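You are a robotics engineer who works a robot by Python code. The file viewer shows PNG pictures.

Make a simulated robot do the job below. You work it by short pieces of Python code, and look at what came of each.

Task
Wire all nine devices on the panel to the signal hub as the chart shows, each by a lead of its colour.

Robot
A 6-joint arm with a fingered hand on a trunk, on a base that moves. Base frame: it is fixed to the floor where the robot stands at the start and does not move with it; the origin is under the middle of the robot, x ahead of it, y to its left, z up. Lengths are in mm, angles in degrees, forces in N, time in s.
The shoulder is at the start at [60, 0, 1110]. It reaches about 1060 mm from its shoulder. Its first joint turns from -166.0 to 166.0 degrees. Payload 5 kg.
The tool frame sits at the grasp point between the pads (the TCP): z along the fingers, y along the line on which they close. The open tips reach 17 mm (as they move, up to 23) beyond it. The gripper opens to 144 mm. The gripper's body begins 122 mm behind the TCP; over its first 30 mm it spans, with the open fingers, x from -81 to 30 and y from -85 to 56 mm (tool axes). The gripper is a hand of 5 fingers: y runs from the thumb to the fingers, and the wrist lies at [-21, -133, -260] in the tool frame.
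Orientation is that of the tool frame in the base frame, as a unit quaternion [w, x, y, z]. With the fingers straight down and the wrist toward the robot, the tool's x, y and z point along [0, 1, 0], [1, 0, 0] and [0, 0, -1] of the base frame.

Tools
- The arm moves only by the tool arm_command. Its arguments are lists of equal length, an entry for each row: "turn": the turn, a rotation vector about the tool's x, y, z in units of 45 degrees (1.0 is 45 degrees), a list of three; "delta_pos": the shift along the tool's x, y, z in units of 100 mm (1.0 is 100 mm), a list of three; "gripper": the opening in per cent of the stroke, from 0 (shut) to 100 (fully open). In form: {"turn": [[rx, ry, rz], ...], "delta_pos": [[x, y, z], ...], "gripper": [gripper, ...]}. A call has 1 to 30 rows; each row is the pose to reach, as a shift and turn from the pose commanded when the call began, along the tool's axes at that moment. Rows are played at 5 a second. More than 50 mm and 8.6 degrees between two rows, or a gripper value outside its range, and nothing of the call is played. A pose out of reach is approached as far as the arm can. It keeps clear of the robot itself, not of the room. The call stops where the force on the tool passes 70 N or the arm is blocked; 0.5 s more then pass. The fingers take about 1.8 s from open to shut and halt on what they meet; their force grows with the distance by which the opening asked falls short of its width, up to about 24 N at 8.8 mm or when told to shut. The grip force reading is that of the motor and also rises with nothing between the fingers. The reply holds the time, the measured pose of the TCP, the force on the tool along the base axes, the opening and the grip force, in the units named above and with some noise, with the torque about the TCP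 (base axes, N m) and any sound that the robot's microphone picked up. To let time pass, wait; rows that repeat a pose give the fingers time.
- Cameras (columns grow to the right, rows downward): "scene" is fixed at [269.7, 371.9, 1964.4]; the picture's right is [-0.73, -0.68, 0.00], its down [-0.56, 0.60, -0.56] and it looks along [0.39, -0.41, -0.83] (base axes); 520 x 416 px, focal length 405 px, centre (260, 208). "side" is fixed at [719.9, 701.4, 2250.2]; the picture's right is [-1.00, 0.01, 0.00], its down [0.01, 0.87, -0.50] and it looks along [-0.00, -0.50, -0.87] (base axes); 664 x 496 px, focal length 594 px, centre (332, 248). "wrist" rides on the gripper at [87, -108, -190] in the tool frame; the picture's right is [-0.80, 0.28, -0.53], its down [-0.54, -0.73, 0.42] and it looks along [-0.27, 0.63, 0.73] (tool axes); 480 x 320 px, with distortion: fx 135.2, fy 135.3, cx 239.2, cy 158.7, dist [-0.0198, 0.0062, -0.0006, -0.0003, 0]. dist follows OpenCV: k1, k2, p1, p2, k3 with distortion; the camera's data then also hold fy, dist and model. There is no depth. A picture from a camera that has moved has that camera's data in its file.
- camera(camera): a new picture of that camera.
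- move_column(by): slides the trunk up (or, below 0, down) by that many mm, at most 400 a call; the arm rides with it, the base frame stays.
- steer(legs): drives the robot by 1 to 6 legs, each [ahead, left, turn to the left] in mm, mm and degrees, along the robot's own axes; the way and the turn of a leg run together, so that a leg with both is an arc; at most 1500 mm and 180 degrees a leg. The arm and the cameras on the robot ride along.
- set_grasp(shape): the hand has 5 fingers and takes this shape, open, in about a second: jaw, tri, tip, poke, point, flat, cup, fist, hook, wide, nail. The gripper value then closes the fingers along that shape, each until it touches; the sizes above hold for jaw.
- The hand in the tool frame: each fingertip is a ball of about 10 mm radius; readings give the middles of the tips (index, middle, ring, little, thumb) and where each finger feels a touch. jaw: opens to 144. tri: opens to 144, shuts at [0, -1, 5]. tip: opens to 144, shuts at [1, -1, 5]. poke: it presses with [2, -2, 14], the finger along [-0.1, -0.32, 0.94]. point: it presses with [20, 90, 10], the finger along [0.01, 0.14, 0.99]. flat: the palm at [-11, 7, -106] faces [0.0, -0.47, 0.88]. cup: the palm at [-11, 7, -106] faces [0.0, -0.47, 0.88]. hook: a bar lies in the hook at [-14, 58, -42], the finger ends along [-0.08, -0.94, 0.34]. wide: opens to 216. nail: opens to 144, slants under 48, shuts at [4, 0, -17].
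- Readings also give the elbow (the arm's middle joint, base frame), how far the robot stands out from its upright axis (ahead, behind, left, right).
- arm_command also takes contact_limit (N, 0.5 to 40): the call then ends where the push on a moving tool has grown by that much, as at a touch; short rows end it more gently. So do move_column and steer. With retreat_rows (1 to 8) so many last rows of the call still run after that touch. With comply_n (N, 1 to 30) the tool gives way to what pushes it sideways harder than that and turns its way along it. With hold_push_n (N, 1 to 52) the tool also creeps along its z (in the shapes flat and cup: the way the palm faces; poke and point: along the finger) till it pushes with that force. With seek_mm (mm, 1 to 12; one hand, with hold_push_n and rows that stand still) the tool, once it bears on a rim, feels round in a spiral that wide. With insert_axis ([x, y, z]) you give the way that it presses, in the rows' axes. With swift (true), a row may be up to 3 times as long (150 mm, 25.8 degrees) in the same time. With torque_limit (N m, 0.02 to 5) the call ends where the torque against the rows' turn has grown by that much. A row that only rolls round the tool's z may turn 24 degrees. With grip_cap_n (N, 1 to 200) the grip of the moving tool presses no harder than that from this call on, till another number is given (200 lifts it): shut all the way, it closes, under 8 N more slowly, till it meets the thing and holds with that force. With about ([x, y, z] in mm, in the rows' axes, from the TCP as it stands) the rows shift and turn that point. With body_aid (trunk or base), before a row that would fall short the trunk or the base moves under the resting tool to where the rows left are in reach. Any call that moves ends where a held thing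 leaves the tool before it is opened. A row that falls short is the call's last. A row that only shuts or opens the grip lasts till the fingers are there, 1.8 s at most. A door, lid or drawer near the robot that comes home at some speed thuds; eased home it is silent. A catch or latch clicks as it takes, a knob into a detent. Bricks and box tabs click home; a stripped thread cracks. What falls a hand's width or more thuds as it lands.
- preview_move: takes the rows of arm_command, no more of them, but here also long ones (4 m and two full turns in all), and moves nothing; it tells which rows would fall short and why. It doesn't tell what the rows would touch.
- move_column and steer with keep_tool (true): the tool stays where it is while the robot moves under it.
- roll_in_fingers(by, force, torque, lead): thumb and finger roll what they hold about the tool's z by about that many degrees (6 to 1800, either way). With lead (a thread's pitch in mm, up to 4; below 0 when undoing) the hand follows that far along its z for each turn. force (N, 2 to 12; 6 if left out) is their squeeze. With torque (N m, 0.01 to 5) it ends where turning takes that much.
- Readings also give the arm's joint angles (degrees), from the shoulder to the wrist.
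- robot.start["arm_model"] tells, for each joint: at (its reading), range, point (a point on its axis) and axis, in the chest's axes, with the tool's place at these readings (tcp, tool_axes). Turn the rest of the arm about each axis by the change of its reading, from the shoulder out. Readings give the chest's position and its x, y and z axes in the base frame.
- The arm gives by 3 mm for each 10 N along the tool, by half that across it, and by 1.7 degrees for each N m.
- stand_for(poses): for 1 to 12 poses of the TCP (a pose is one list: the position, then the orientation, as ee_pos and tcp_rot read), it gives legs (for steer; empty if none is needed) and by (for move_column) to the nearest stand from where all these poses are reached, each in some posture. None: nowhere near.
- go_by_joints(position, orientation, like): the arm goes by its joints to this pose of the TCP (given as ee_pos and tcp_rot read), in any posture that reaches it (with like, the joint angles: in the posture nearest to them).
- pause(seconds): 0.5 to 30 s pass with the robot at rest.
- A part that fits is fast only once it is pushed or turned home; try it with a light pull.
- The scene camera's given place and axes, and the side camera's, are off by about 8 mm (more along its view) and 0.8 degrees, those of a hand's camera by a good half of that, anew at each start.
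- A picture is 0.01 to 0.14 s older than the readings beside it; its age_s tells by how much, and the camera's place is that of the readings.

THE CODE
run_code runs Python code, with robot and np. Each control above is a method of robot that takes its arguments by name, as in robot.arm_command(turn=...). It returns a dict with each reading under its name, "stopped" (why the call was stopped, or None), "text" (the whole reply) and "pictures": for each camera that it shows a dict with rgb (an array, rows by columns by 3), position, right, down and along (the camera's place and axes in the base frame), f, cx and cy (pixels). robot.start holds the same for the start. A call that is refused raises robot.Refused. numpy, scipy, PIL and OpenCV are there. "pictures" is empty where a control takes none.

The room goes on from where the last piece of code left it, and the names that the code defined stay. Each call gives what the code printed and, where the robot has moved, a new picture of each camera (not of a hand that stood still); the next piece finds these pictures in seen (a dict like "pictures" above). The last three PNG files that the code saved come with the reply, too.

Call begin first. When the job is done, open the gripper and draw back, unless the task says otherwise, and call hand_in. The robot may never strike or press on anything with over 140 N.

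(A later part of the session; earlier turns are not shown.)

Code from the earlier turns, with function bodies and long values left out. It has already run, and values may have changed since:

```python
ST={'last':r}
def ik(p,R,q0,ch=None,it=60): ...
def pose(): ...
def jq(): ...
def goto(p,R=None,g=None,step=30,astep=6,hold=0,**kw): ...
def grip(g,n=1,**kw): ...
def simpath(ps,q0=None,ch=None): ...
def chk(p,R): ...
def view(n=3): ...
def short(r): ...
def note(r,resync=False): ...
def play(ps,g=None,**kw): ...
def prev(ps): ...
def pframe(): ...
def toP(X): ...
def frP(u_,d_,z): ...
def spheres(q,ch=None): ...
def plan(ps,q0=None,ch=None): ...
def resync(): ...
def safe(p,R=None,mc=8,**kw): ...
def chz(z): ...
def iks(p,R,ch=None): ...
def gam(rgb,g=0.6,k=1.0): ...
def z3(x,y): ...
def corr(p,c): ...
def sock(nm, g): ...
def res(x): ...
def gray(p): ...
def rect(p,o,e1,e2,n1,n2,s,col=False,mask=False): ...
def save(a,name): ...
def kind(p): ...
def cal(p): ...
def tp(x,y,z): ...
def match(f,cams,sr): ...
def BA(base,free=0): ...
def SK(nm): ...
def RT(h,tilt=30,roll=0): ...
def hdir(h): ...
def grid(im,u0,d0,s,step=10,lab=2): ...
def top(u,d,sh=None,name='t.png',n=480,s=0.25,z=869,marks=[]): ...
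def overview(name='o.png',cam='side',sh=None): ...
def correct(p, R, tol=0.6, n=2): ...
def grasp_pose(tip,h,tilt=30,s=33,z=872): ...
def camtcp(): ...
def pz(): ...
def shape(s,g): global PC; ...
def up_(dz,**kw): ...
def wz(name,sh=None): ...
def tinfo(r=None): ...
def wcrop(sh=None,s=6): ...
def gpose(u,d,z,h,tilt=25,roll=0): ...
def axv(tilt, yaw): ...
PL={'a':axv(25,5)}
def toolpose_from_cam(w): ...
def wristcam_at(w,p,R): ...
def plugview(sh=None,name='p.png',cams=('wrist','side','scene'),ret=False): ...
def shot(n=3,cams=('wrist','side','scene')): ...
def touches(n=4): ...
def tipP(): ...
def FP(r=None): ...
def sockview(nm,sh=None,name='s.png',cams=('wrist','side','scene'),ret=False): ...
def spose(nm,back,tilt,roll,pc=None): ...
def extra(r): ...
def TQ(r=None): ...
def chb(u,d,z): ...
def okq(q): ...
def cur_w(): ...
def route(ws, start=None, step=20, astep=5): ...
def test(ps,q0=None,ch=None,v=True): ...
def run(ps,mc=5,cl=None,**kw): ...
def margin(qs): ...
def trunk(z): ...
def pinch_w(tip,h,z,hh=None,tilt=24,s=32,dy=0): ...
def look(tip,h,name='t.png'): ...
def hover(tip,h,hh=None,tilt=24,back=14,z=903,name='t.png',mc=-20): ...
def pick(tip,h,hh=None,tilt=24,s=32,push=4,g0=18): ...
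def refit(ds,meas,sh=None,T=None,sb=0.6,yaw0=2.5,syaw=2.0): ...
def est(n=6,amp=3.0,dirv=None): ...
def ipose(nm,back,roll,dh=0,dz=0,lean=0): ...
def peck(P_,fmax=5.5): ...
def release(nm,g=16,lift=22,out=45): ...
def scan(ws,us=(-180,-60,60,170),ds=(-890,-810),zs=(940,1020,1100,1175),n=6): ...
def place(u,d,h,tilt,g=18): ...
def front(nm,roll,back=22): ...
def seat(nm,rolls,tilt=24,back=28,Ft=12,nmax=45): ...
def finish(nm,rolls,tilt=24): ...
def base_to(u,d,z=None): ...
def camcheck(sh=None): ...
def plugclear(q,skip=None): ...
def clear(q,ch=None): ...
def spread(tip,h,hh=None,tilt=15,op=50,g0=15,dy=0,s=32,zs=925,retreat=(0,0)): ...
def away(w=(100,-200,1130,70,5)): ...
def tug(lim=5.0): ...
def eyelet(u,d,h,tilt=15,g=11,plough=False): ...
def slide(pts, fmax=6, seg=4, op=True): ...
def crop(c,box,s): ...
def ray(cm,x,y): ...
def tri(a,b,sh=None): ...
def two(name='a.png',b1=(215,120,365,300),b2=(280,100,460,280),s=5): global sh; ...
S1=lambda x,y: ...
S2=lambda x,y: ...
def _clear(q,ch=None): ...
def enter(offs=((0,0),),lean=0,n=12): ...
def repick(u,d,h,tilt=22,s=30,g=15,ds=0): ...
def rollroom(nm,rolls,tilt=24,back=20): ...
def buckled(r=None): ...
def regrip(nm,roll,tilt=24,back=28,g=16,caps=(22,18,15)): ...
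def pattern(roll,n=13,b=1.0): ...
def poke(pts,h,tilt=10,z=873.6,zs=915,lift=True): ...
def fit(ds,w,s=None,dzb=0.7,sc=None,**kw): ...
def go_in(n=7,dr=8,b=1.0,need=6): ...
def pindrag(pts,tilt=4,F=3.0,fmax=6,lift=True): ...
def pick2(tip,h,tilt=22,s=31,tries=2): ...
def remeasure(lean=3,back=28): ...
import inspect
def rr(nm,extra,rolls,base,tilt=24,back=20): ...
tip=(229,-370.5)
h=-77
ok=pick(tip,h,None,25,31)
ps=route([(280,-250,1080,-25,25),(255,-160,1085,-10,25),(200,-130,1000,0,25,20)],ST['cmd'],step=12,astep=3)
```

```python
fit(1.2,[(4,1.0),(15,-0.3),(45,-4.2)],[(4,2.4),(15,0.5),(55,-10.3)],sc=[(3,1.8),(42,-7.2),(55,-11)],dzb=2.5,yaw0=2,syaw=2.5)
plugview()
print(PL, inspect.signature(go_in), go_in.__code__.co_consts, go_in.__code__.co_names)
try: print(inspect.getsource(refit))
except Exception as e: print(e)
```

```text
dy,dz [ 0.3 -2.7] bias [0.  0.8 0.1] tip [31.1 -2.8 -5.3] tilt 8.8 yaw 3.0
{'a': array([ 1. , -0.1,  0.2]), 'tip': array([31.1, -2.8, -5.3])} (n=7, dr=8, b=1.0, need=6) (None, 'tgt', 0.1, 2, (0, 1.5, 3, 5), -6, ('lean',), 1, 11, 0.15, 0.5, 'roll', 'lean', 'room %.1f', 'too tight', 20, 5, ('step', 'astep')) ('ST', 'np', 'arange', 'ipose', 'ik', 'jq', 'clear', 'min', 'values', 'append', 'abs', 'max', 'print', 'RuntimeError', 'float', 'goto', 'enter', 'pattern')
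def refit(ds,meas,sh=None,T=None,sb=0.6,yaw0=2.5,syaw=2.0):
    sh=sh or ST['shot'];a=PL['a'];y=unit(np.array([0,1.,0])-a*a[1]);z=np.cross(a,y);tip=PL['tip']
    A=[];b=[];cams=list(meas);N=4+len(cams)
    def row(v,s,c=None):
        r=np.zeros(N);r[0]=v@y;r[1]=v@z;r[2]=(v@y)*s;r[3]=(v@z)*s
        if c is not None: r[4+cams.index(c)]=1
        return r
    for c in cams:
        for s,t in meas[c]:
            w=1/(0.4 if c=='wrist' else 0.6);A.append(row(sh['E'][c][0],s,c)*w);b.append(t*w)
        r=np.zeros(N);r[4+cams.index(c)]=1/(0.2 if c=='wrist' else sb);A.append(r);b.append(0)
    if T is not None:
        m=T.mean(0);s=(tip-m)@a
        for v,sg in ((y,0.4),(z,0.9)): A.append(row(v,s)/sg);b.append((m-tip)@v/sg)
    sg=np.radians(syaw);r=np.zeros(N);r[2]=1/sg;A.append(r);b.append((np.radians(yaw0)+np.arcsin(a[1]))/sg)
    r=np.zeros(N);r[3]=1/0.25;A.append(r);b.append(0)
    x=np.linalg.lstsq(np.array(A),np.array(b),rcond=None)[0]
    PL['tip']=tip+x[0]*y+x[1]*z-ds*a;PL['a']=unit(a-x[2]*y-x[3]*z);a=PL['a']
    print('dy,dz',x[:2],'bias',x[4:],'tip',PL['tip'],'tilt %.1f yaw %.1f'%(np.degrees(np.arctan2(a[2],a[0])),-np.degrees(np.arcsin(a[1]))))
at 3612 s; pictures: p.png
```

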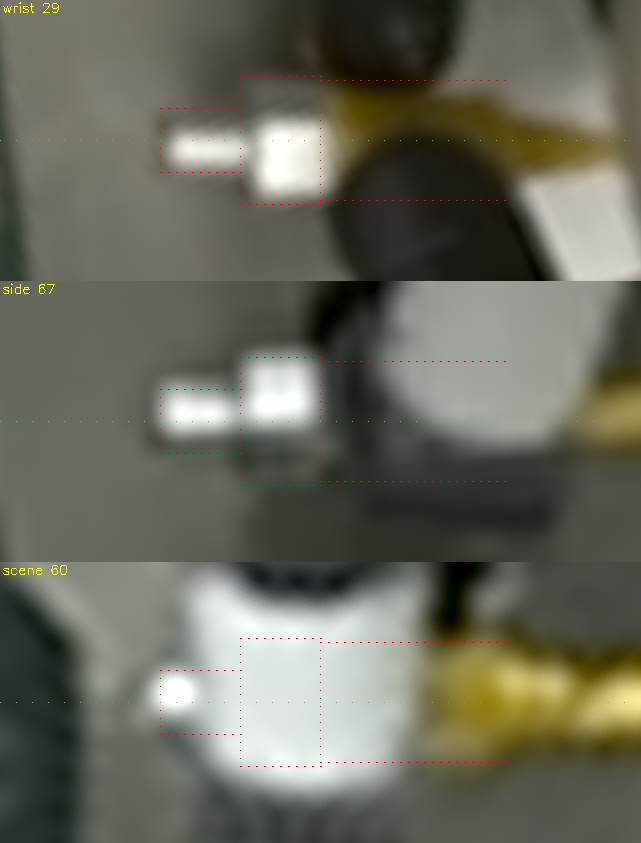

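```python
ST['skip']='h9'
for lean in (0,3,6,9):
    o=[]
    for rl in (10,20,30,40,50,60,70,80):
        q,e=ik(*ipose('h9',-6,rl,lean=lean),jq());c=clear(q);k=min(c,key=c.get);o.append('%d:%s %d%s'%(rl,k[:3],c[k],'' if e<1 else '!'))
    print(lean,o)
ST['skip']=None
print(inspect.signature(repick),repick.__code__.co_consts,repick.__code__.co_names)
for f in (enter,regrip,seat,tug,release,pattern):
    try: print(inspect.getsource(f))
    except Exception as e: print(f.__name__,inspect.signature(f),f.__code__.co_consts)
```

```text
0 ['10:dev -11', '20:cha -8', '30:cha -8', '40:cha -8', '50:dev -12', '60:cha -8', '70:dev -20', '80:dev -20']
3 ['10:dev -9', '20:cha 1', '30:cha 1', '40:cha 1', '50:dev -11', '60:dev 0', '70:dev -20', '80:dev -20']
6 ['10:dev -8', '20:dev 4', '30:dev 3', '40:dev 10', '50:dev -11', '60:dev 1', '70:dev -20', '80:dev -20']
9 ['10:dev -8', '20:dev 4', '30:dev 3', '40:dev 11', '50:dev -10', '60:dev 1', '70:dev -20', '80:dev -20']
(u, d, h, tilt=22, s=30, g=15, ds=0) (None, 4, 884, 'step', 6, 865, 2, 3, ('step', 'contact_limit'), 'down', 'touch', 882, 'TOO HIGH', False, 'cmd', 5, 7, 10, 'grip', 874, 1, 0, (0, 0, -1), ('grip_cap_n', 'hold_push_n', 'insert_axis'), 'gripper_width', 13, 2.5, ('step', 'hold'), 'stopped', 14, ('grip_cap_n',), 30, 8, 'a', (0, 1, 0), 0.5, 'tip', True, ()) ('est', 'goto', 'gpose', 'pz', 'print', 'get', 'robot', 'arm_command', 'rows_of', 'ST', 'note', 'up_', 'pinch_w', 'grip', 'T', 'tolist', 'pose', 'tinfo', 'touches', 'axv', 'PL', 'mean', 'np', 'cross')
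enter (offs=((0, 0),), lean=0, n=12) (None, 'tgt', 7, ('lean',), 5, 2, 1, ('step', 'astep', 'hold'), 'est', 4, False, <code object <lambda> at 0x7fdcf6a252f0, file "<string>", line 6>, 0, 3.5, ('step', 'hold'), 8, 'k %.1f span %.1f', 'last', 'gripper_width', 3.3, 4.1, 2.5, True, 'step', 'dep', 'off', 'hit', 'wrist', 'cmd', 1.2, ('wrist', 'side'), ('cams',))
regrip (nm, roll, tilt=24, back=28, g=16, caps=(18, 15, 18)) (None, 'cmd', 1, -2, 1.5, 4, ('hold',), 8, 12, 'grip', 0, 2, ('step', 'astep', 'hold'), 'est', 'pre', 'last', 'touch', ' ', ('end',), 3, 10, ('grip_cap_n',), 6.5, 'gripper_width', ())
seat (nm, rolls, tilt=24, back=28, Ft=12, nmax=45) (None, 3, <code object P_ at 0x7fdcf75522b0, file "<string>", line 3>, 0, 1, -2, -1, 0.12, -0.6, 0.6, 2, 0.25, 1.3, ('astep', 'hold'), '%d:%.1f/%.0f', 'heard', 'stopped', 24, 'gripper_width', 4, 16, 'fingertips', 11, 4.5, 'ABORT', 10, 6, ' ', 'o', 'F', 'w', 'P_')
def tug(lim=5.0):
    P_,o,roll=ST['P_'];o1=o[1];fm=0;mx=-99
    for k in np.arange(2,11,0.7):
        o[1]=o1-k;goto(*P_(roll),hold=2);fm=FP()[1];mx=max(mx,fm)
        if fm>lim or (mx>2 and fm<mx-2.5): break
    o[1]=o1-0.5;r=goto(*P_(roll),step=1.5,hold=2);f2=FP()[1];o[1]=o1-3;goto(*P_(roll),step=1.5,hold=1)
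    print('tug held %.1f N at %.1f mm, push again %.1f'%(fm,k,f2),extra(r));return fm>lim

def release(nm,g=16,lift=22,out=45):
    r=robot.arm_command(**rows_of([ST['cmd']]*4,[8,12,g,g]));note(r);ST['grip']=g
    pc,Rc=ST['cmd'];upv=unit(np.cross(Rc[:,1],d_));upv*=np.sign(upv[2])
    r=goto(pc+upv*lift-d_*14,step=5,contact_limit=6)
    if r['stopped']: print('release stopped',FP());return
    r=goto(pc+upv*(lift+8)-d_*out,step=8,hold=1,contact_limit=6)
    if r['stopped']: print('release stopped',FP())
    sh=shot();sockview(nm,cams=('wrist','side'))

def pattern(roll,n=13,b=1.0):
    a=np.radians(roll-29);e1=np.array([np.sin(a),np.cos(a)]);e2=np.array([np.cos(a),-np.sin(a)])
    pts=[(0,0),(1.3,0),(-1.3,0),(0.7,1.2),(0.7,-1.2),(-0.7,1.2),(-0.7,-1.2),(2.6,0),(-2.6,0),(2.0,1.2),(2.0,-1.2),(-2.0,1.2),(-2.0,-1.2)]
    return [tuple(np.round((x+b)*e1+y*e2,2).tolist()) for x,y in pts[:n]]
at 3612 s; pictures: none, as the robot has not moved
```

```python
PL0=dict(PL)
ps=route([(185,-80,945,0,25,30),(260,-65,930,0,26,10),(300,-55,900,0,26,0),(300,-55,888,0,26,0)],ST['cmd'],step=8,astep=3);qs,ok,c=test(ps)
run(ps,mc=5);est(3)
r=goto(*gpose(300,-55,865,0,26),step=1.5,contact_limit=3);print('down',pz(),FP());tinfo()
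R=ST['cmd'][1];ax=(R.T@[0,0,-1]).tolist()
r=grip(0,8,grip_cap_n=4,hold_push_n=6,insert_axis=ax);ST['cmd']=pose();tinfo();print(pz())
ST['T']=touches(2);sh=shot();PL['a']=axv(25,3);PL['tip']=ST['T'].mean(0)+PL['a']*30;plugview(cams=('wrist','side'))
```

```text
err 0.0 step 3 {'table': 24, 'dev': 38, 'hub': 49, 'chart': 78, 'wall': 175, 'back': 181, 'plugs': 23, 'fence': 687} 
   min [ -7.  32.  80. -72.  48.  93.] max [ -6.  42.  87. -23.  53. 125.] end [ -7.  42.  84. -72.  49. 125.]
down [300.6 -56.2 875.8] [ 0.3 -0.2  0.4]
w 6.0 gf 13.6 tips [5.3, 12.4, -17.0] [4.7, -15.7, -17.2] touch [2.0, 4.5, -10.4] [3.1, -8.1, -10.3] [] F [-0.1, -0.3, 0.4] stopped in row 12: the force on the tool changed by as much as was asked; the commanded pose now lies on the row's line, as far along as the tool got
w 6.5 gf 4.1 tips [5.3, 12.4, -17.0] [4.7, -15.7, -17.2] touch [3.9, 5.1, -12.2] [2.5, -8.5, -11.8] [] F [0.59, 0.05, 4.31] 
[302.  -54.1 874.8]
at 3626 s; pictures: scene, wrist, side, p.png
```

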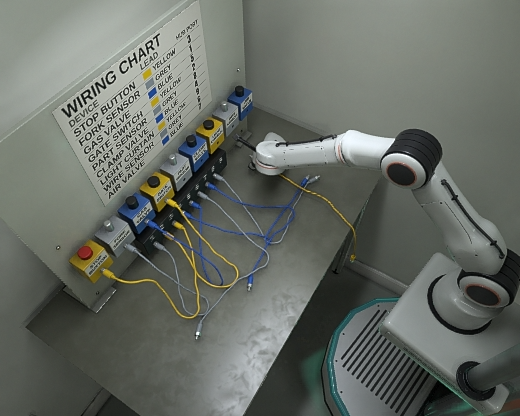

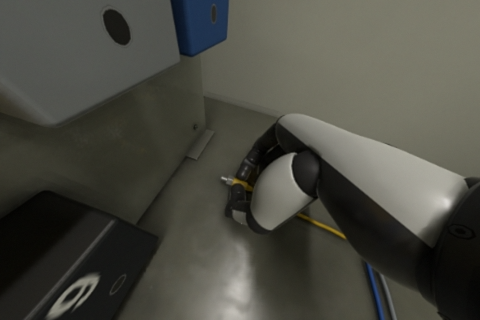

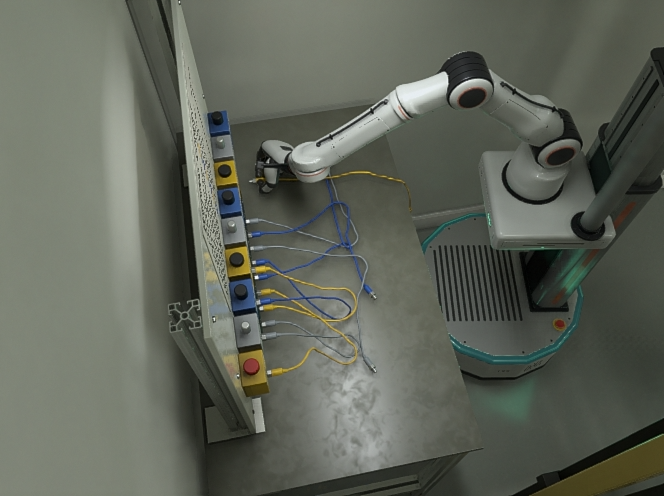

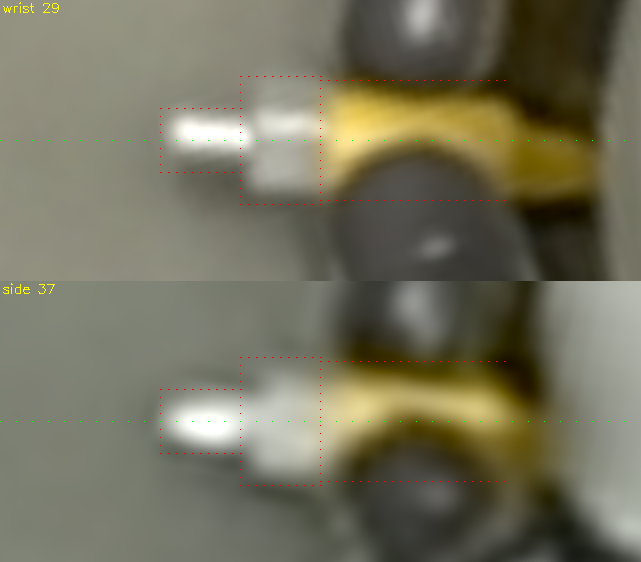

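```python
for k in range(3):
    r=grip(0,8,grip_cap_n=2.5,hold_push_n=7,insert_axis=ax);ST['cmd']=pose();tinfo();print(pz())
    if pz()[2]<872.2: break
```

```text
w 7.4 gf 2.3 tips [5.3, 12.4, -17.0] [4.7, -15.7, -17.2] touch [2.0, 5.1, -12.5] [2.6, -8.0, -14.5] [] F [1.14, -0.06, 6.11] 
[301.6 -53.8 874.6]
w 7.4 gf 2.5 tips [5.3, 12.4, -17.0] [4.7, -15.7, -17.2] touch [2.7, 5.1, -12.6] [1.8, -8.0, -14.2] [] F [0.84, 0.05, 6.57] 
[301.6 -53.8 874.6]
w 7.4 gf 2.5 tips [5.3, 12.4, -17.0] [4.7, -15.7, -17.2] touch [2.9, 5.8, -12.6] [2.7, -8.1, -13.7] [] F [0.57, 0.08, 6.38] 
[301.6 -53.8 874.6]
at 3631 s; pictures: scene, wrist, side
```

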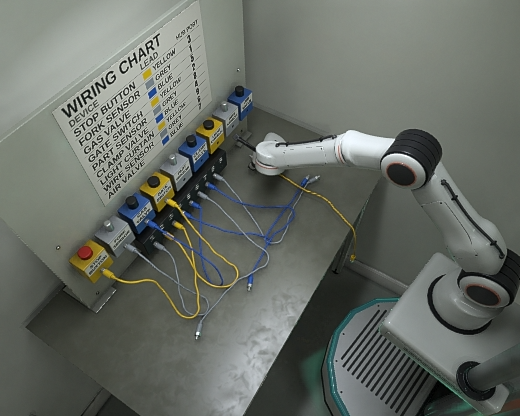

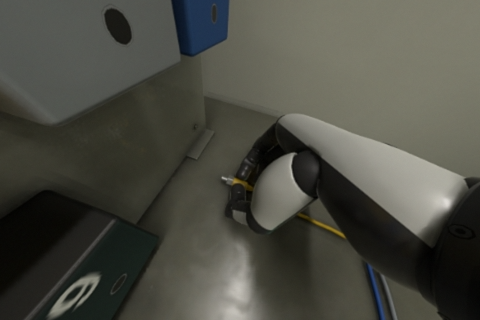

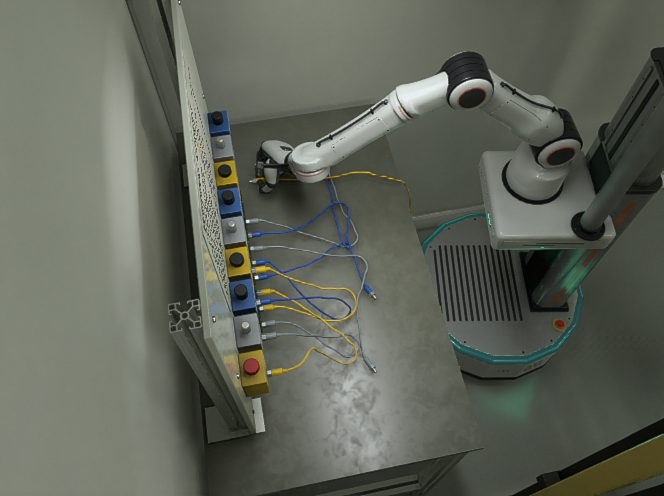

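```python
r=grip(8,3,grip_cap_n=7,hold_push_n=4,insert_axis=ax);ST['cmd']=pose();tinfo();print(pz())
r=grip(0,3,grip_cap_n=7,hold_push_n=4,insert_axis=ax);ST['cmd']=pose();tinfo();print(pz())
if 6<r['gripper_width']<13:
    r=up_(7,step=2.5,hold=1);grip(0,3,grip_cap_n=14);r=grip(0,4,grip_cap_n=30);tinfo();up_(8,step=3,hold=1)
    T=touches(2);PL['a']=axv(25,3);PL['tip']=T.mean(0)+PL['a']*30+np.cross(PL['a'],[0,1,0])*0.5;ST['T']=T;print(T)
sh=shot();plugview(cams=('wrist','side'))
```

```text
w 10.3 gf 0.1 tips [5.3, 13.9, -16.3] [4.1, -19.5, -17.4] touch [3.6, 4.6, -13.6] [2.7, -8.1, -15.2] [] F [-0.64, 0.3, 1.6] 
[301.1 -54.4 872.5]
w 9.1 gf 6.9 tips [5.7, 13.6, -15.7] [3.3, -16.3, -17.4] touch [3.6, 6.1, -14.0] [1.7, -8.4, -13.7] [] F [-0.76, 1.08, 4.69] 
[301.  -54.6 871.3]
w 5.8 gf 12.7 tips [4.9, 11.9, -15.8] [5.5, -16.2, -18.0] touch [5.6, 5.6, -14.3] [3.4, -7.9, -15.8] [] F [-0.14, 0.12, 0.12] 
[[  4.8   5.9 -13.9]
 [  3.5  -6.8 -15.2]]
at 3640 s; pictures: scene, wrist, side, p.png
```

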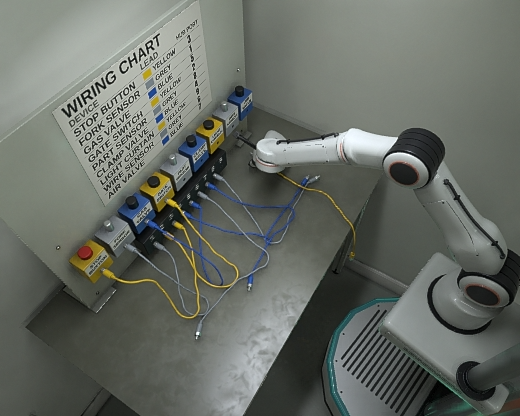

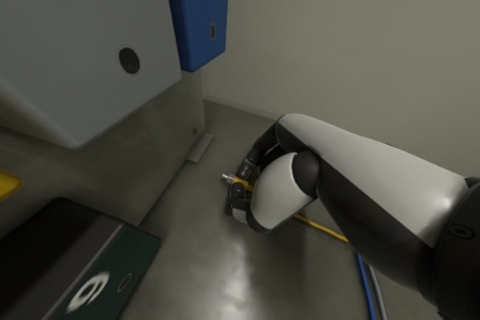

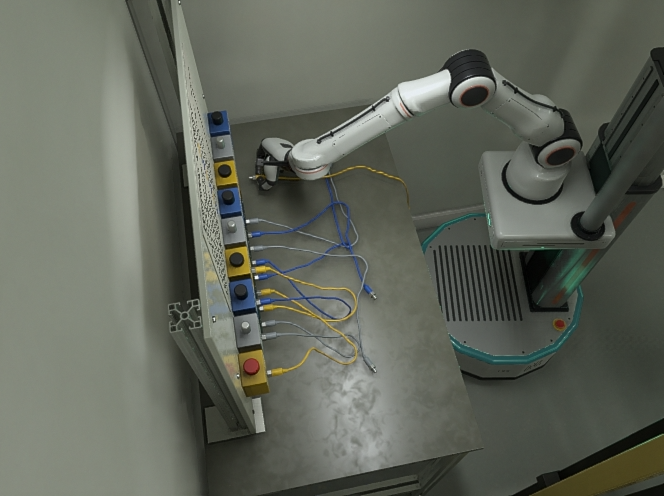

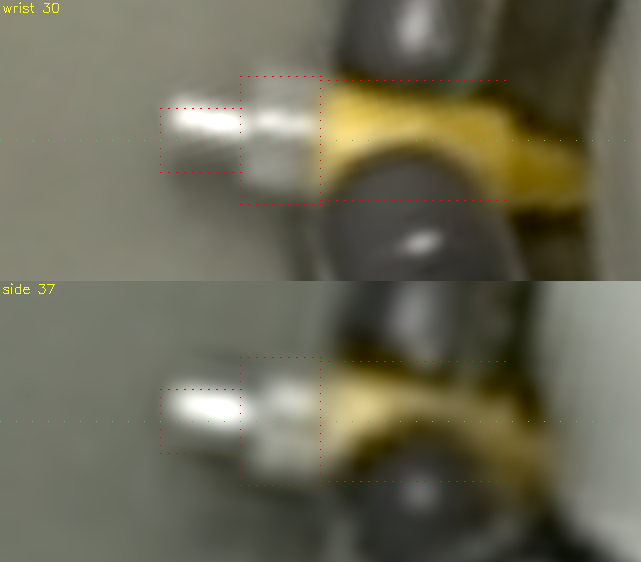

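```python
grip(0,3,grip_cap_n=18)
run(route([(295,-58,905,0,26,0),(255,-62,930,0,26,12),(190,-62,935,0,25,33)],ST['cmd'],step=8,astep=3),mc=5)
front('h9',35)
```

```text
touch [[3.8, 6.4, -13.8], [2.8, -7.2, -14.7]] w 6.5
t 3652.8 p [891.1, -174.5, 918.5] F [0.6, -0.8, -0.5] w 6.5 gf 17.8 q [-6.8, 37.5, 0.0, 79.0, -20.0, 52.8, 93.0]  {'mean force': [-0.35, -0.26, -0.49], 'touch': [[4.1, 6.7, -13.0], None, None, None, [2.6, -7.2, -14.5]]}
at 3653 s; pictures: scene, wrist, side, p.png
```

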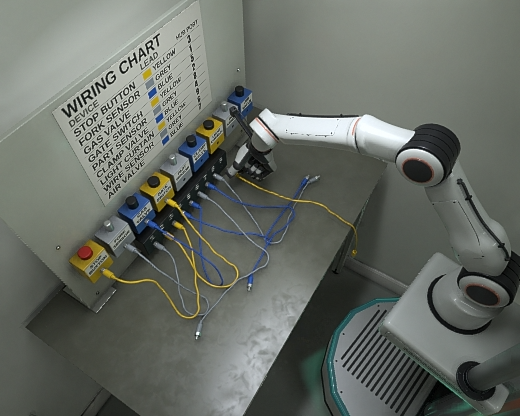

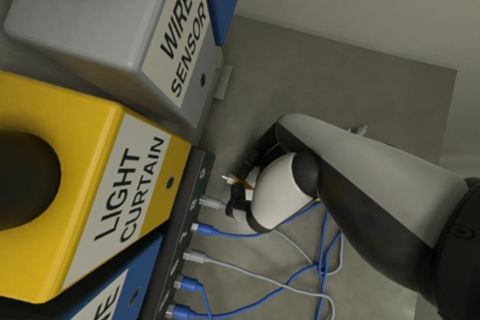

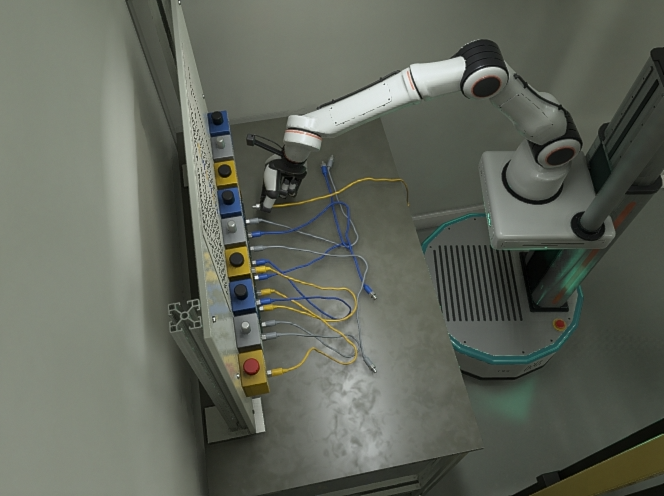

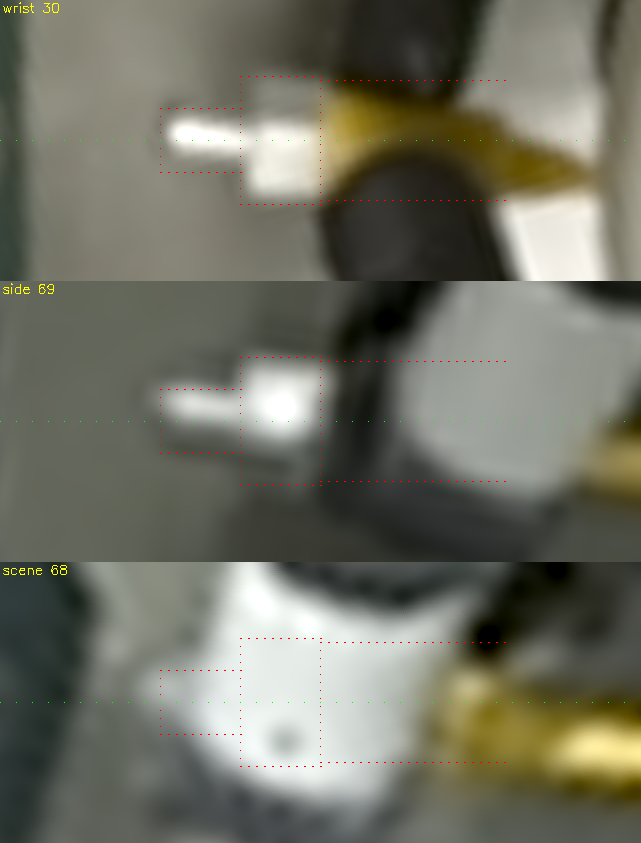

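```python
fit(0.6,[(4,1.3),(15,0.3),(45,-2.9)],[(4,1.8),(15,0.3),(57,-5.5)],sc=[(1,1.5),(40,-3.5),(55,-5.4)],yaw0=2,syaw=2.5)
hit=go_in(n=3,b=0.5);print(hit)
```

```text
dy,dz [ 1. -2.] bias [-0.1  0.1 -0.3] tip [31.4 -1.  -3.5] tilt 17.7 yaw 0.7
roll 39.0 lean 0 room 12.2
est [ 0.1 -0.3 -0.3]
(0.09, 0.49) k 7.2 span 6.0 [-0.1  0.6  0.7  0.6  0.9  1.9  1.9  3.4  3.8  4.4  4.8  5.   5.4  5.1  7. ] [ 0.5 -7.   0.9] 6.6
hit True [168.3   5.5 930.6]
w 6.6 gf 18.1 tips [4.4, 12.8, -16.2] [3.6, -15.4, -18.2] touch [3.5, 5.3, -14.1] [3.9, -7.0, -13.7] [] F [-6.79, -1.77, 0.89] 
True
at 3675 s; pictures: scene, wrist, side, s.png
```

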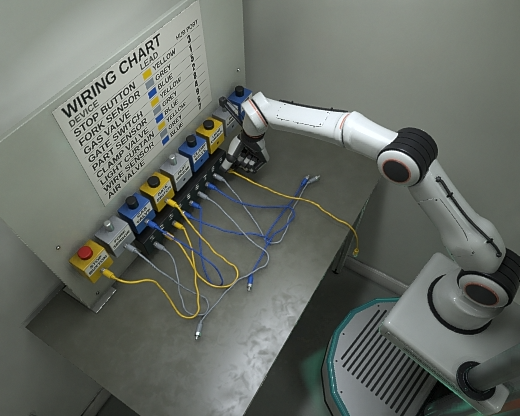

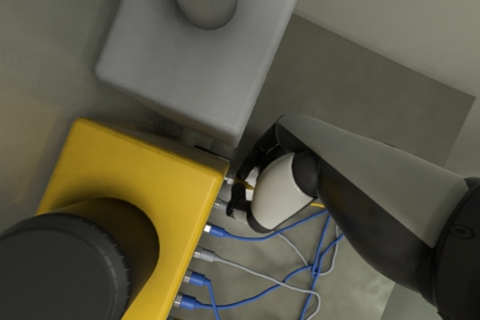

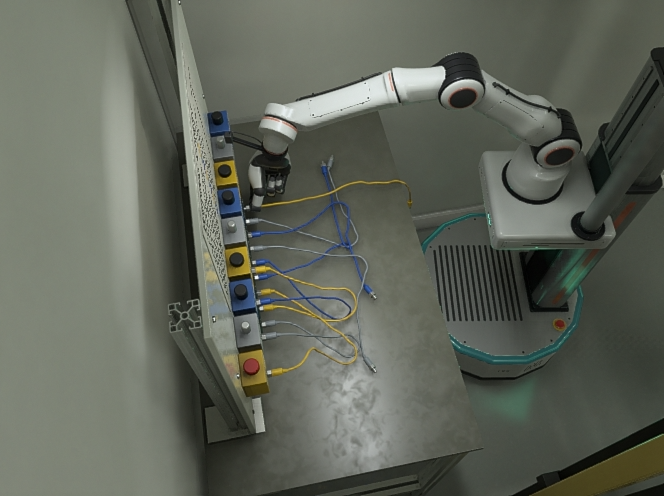

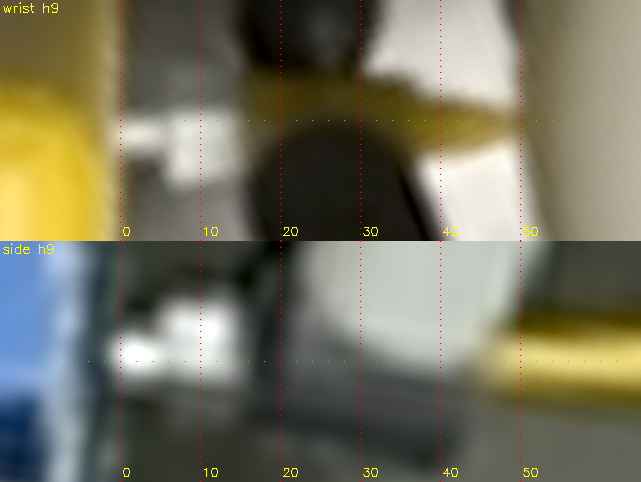

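```python
o=rollroom('h9',[32,41,50])
if min(o.values())>4: finish('h9',[32,41,50])
```

```text
h9 32 0.0 {'dev': 14, 'hub': 12, 'chart': 44, 'plugs': 14, 'table': 44}
h9 41 0.0 {'dev': 19, 'hub': 12, 'chart': 44, 'plugs': 20, 'table': 38}
h9 50 0.0 {'dev': 6, 'hub': 12, 'chart': 43, 'plugs': 25, 'table': 30}
est [ 0.6  0.1 -0.4]
pre [-0.2  0.2  0.3] None w 8.4 gf 18.4 tips [6.1, 14.0, -16.4] [4.2, -16.6, -17.9] touch [4.5, 7.4, -14.8] [4.2, -6.4, -16.6] [] F [-0.7, -0.86, -0.14] 
32:1.3/4 32:2.6/6 32:3.9/9 41:4.7/11 50:5.1/10 41:5.7/9 32:6.4/7 41:7.6/7 SNAP 50:8.7/7 41:9.9/12 32:10.0/9 41:10.6/10 50:11.2/10 41:11.6/10 32:12.0/12
o [ 0.4 12.   0.4] F [ -1.2 -12.1   2.1] w 8.4
tug held 6.5 N at 6.9 mm, push again -7.6 {}
DONE ['d1', 'h1', 'd2', 'h2', 'h3', 'd3', 'h4', 'h5', 'd4', 'h6', 'h7', 'h8', 'h9']
at 3716 s; pictures: scene, wrist, side, s.png
```

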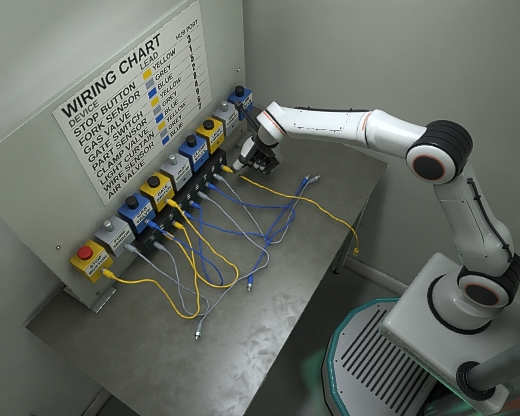

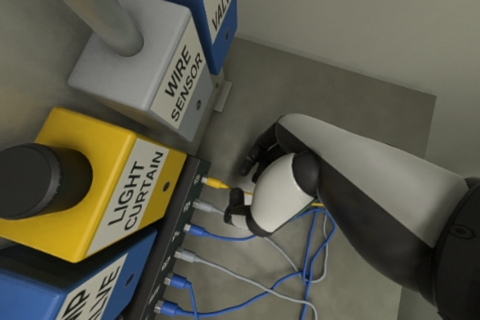

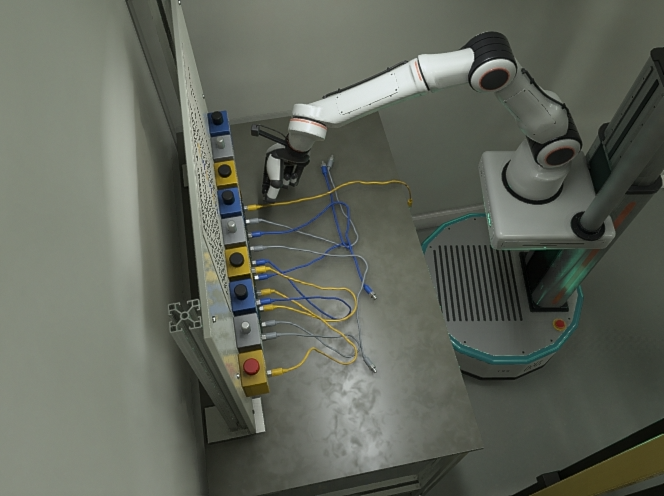

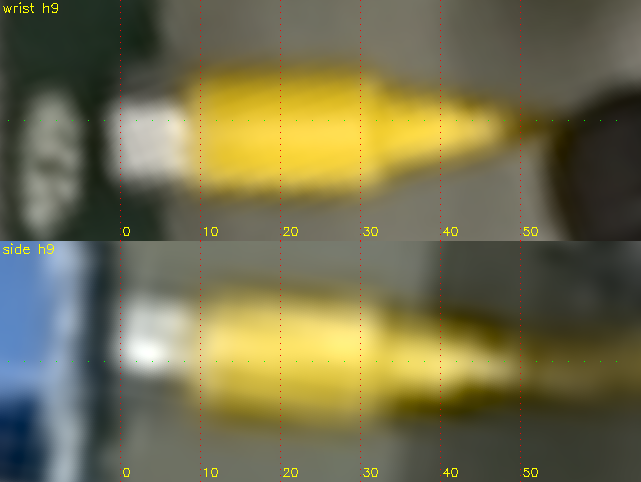

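```python
c=pz();run(route([(c[0]+25,-130,1040,5,22,25),(330,-330,1060,20,15,0)],ST['cmd'],step=25,astep=6),mc=0)
base_to(60,-960,1080)
run(route([(330,-330,1060,20,15,0),(400,-400,1000,40,20,0)],ST['cmd'],step=25,astep=6),mc=0)
sh=shot();overview()
```

```text
base [  64.9 -961.     0. ] 0.1  {}
err 0.0 step 27 {'table': 137, 'dev': 305, 'hub': 359, 'chart': 351, 'wall': 42, 'back': 454, 'plugs': 335, 'fence': 638} 
   min [  9.   5. 108. -45.  19. -20.] max [ 31.   7. 117.  30.  41.  68.] end [ 31.   7. 117.  30.  21. -20.]
Traceback (most recent call last):
  File "code241", line 3, in <module>
    run(route([(330,-330,1060,20,15,0),(400,-400,1000,40,20,0)],ST['cmd'],step=25,astep=6),mc=0)
    ~~~^^^^^^^^^^^^^^^^^^^^^^^^^^^^^^^^^^^^^^^^^^^^^^^^^^^^^^^^^^^^^^^^^^^^^^^^^^^^^^^^^^^^^^^^^
  File "code48", line 19, in run
    if not ok or min(c.values())<mc: test(ps);raise RuntimeError('plan fails')
                                              ^^^^^^^^^^^^^^^^^^^^^^^^^^^^^^^^
RuntimeError: plan fails
at 3723 s; pictures: scene, wrist, side
```

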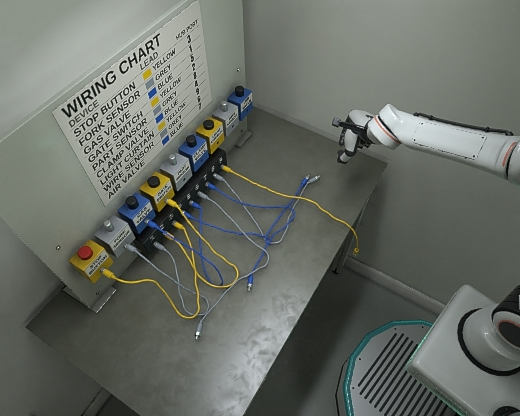

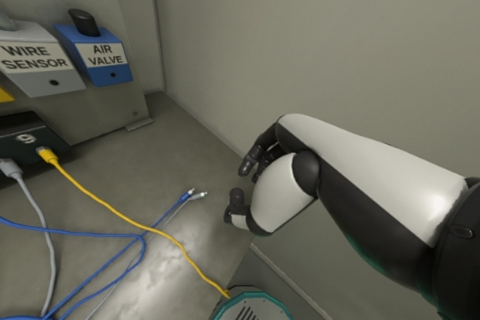

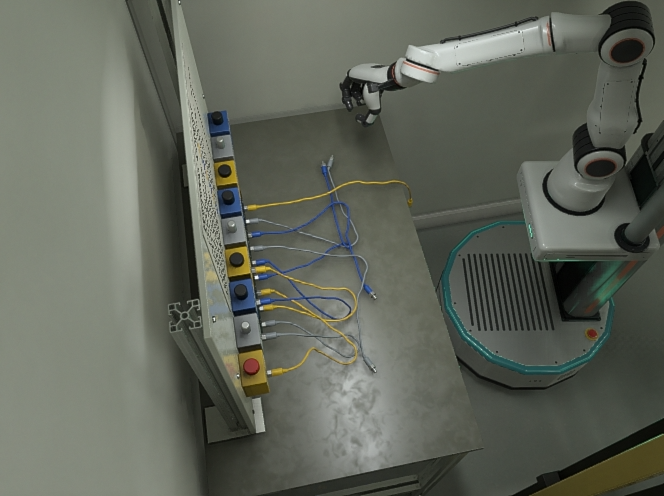

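```python
sh=shot();overview();two(b1=(290,170,400,290),b2=(330,140,440,260),s=7)
print(tri((357,250),(410,203)))
```

```text
[ 224.9 -493.8  738.5]
at 3724 s; pictures: scene, wrist, side, o.png, a.png
```

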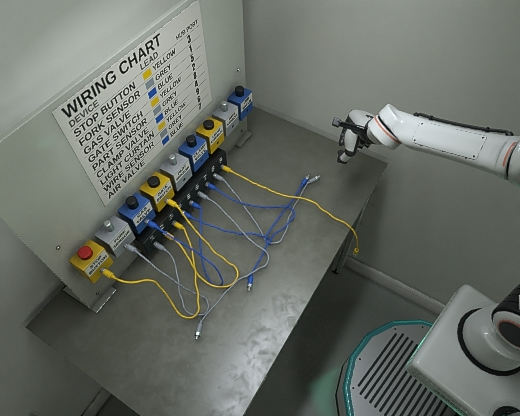

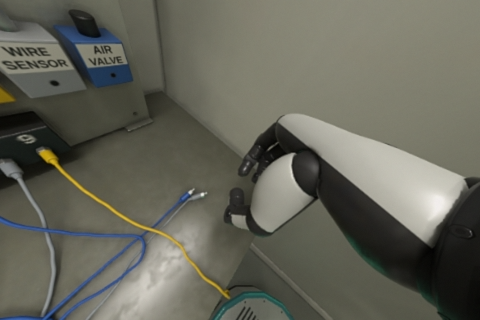

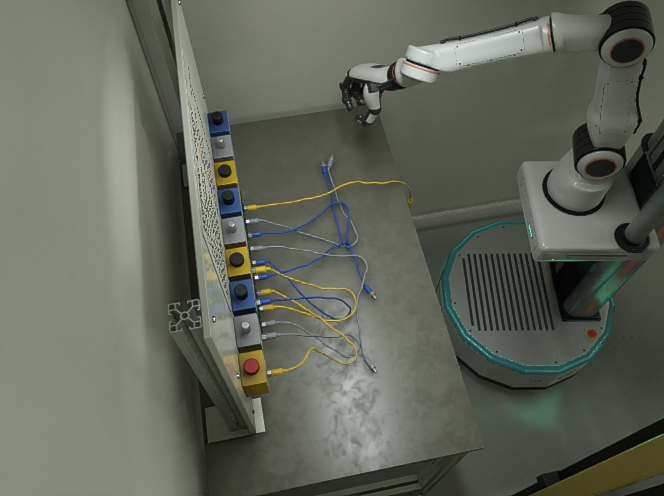

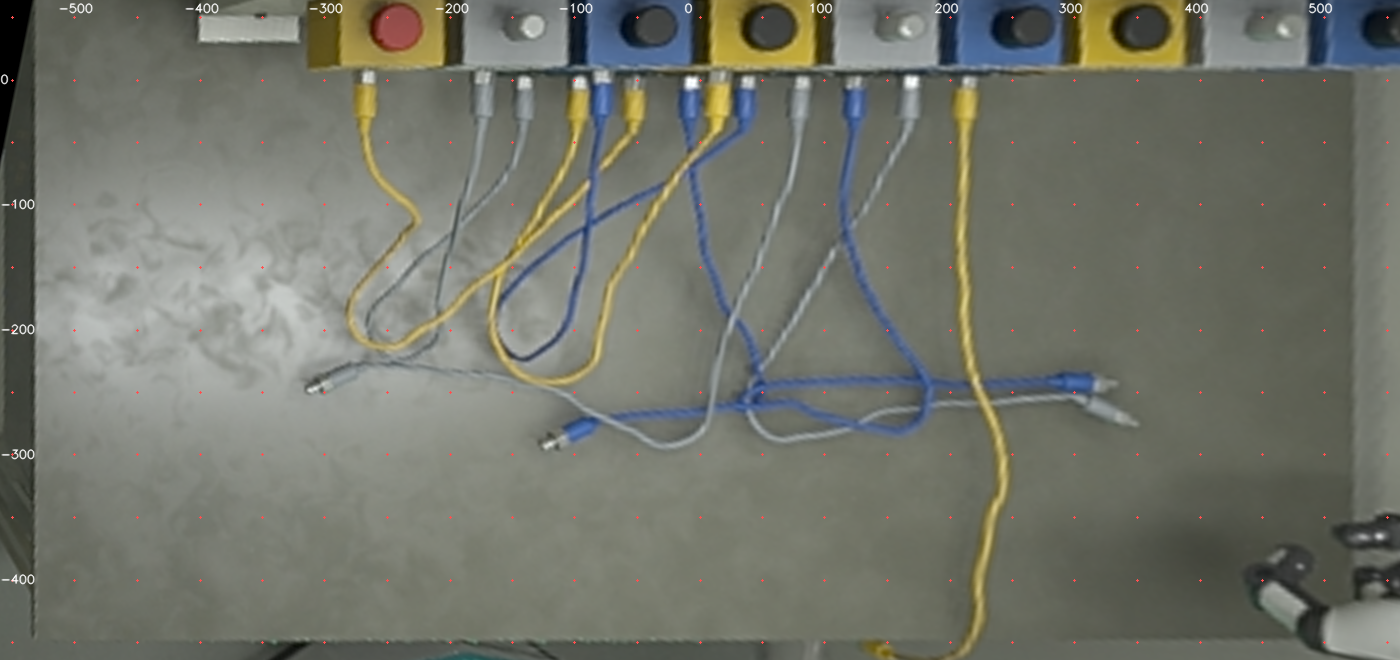

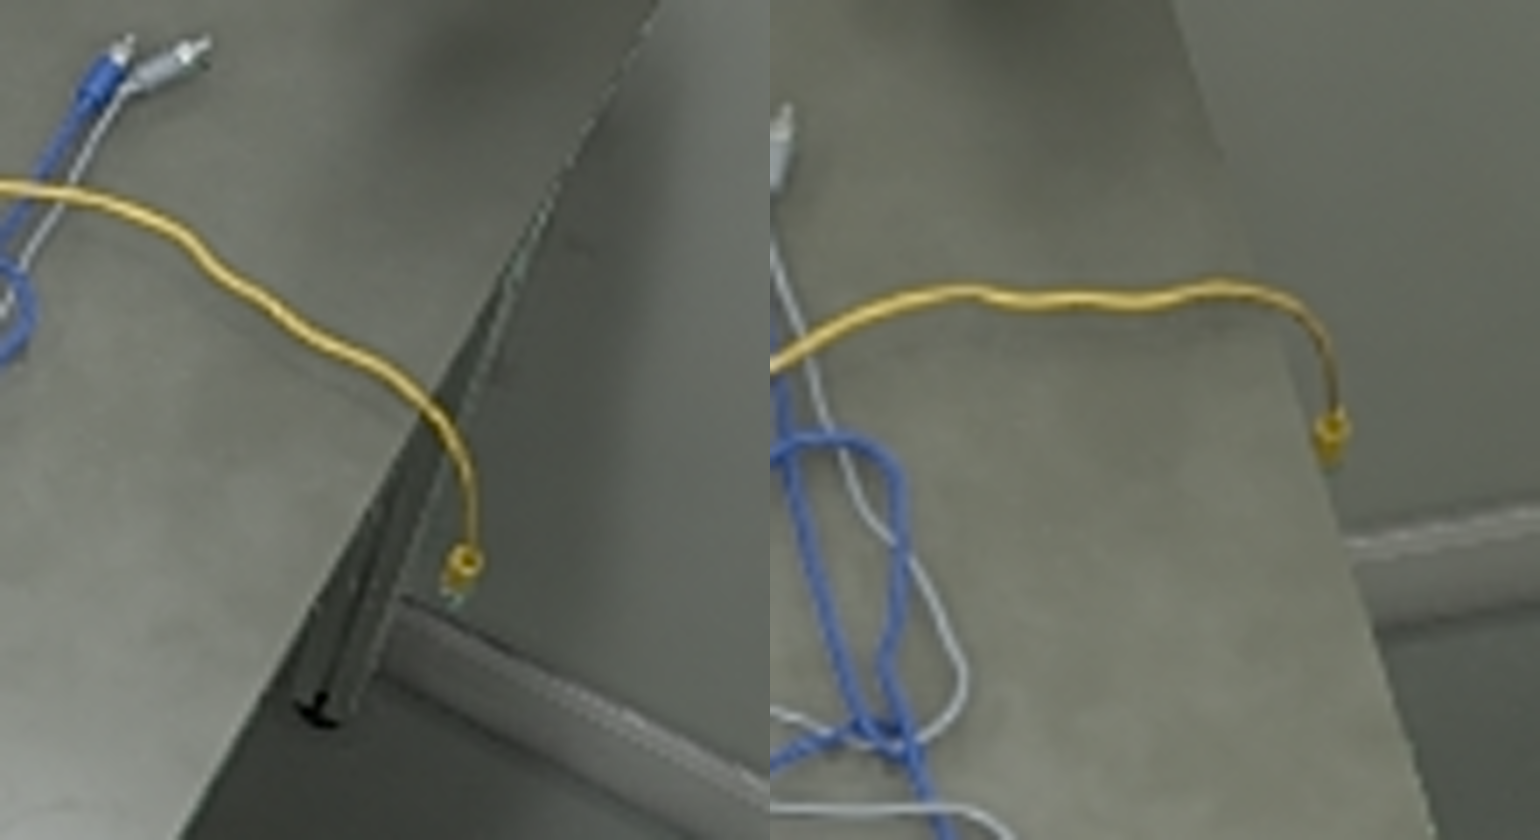

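```python
shape('nail',22)
ps=route([(300,-380,1000,10,15,0),(215,-410,930,0,15,0)],ST['cmd'],step=15,astep=3);qs,ok,c=test(ps)
run(ps,mc=0);est(3)
sh=shot();sh['wrist']=wristcam_at(sh['wrist'],*sh['cmd']);top(215,-400,sh,n=600,s=0.25,z=875)
```

```text
err 0.0 step 5 {'table': 67, 'dev': 315, 'hub': 362, 'chart': 361, 'wall': 142, 'back': 464, 'plugs': 336, 'fence': 625} 
   min [-10.   4. 110. -71.  41.  73.] max [  8.   8. 127. -48.  53. 122.] end [-10.   8. 127. -71.  53. 122.]
at 3731 s; pictures: scene, wrist, side, t.png
```

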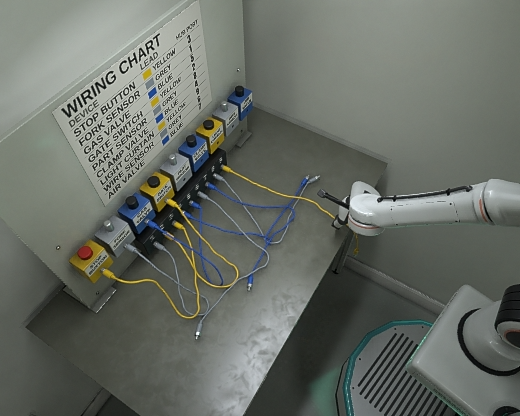

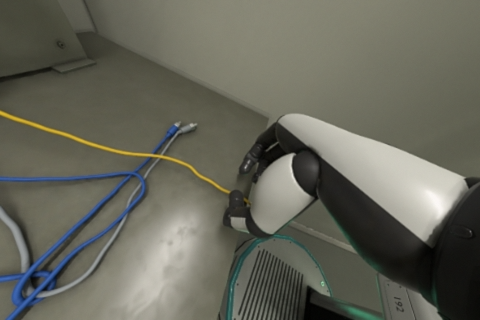

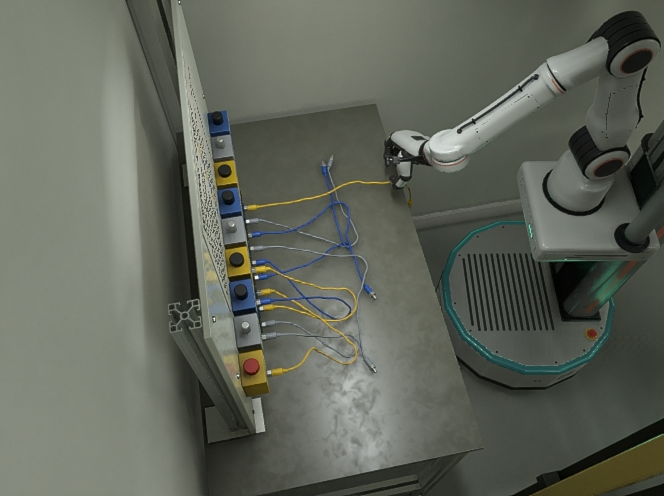

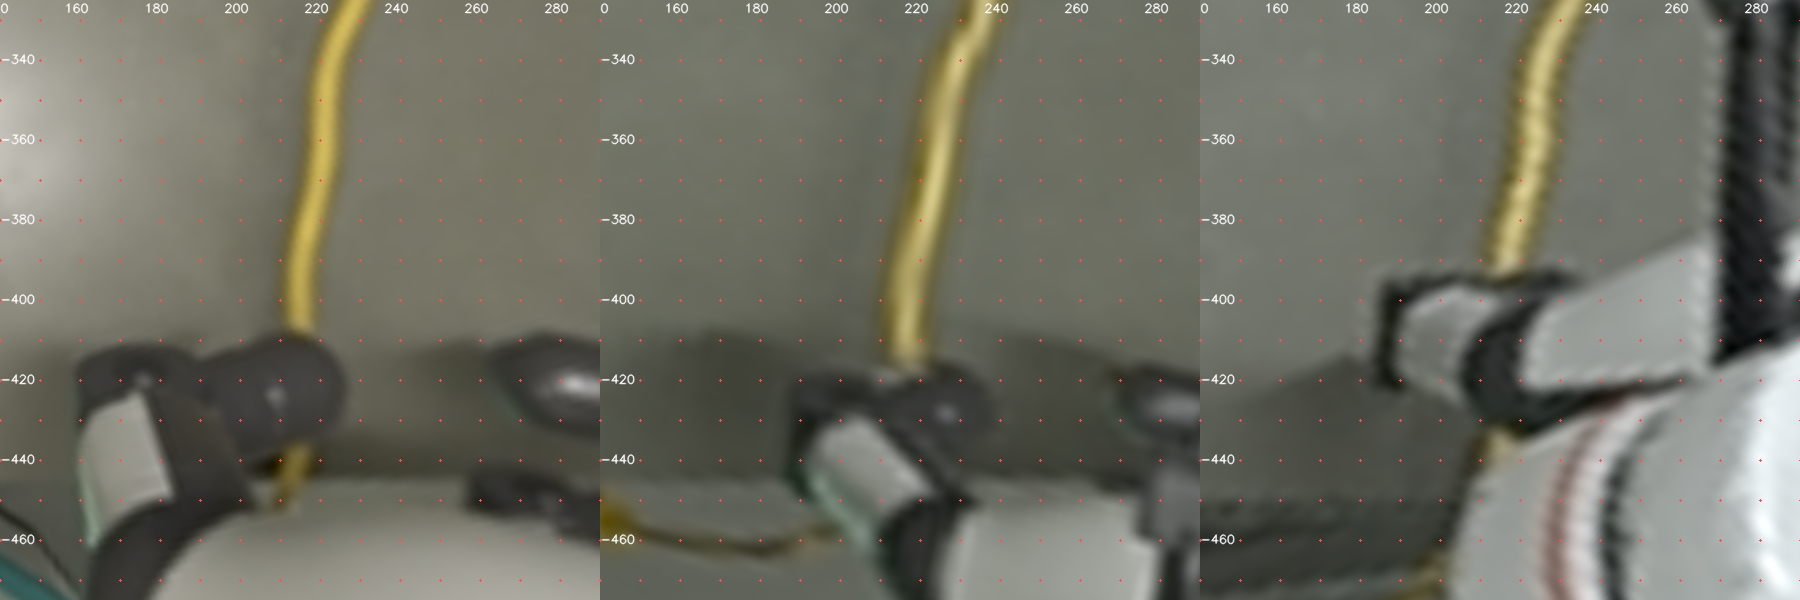

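```python
if eyelet(212,-412,0,tilt=15,g=22):
    up_(30,step=5);print(FP());tinfo()
    sh=shot();two(b1=(290,170,400,290),b2=(330,140,440,260),s=7)
```

```text
down [ 212.7 -412.1  871.9] None
w 0.0 gf 5.6 tips [6.6, 5.9, -15.0] [3.1, -12.4, -17.9] touch [0.3, -1.9, -7.7] [-1.8, -3.2, -6.6] [] F [-0.27, 0.55, 3.27] 
[ 211.9 -412.6  870.8]
F [-1.2 -0.2  1.1]
[ 0.2 -0.1  0.8]
w 0.0 gf 3.3 tips [5.2, 5.3, -16.0] [3.1, -12.4, -17.9] touch None None [] F [-0.1, -0.2, 0.8]
at 3743 s; pictures: scene, wrist, side, a.png
```

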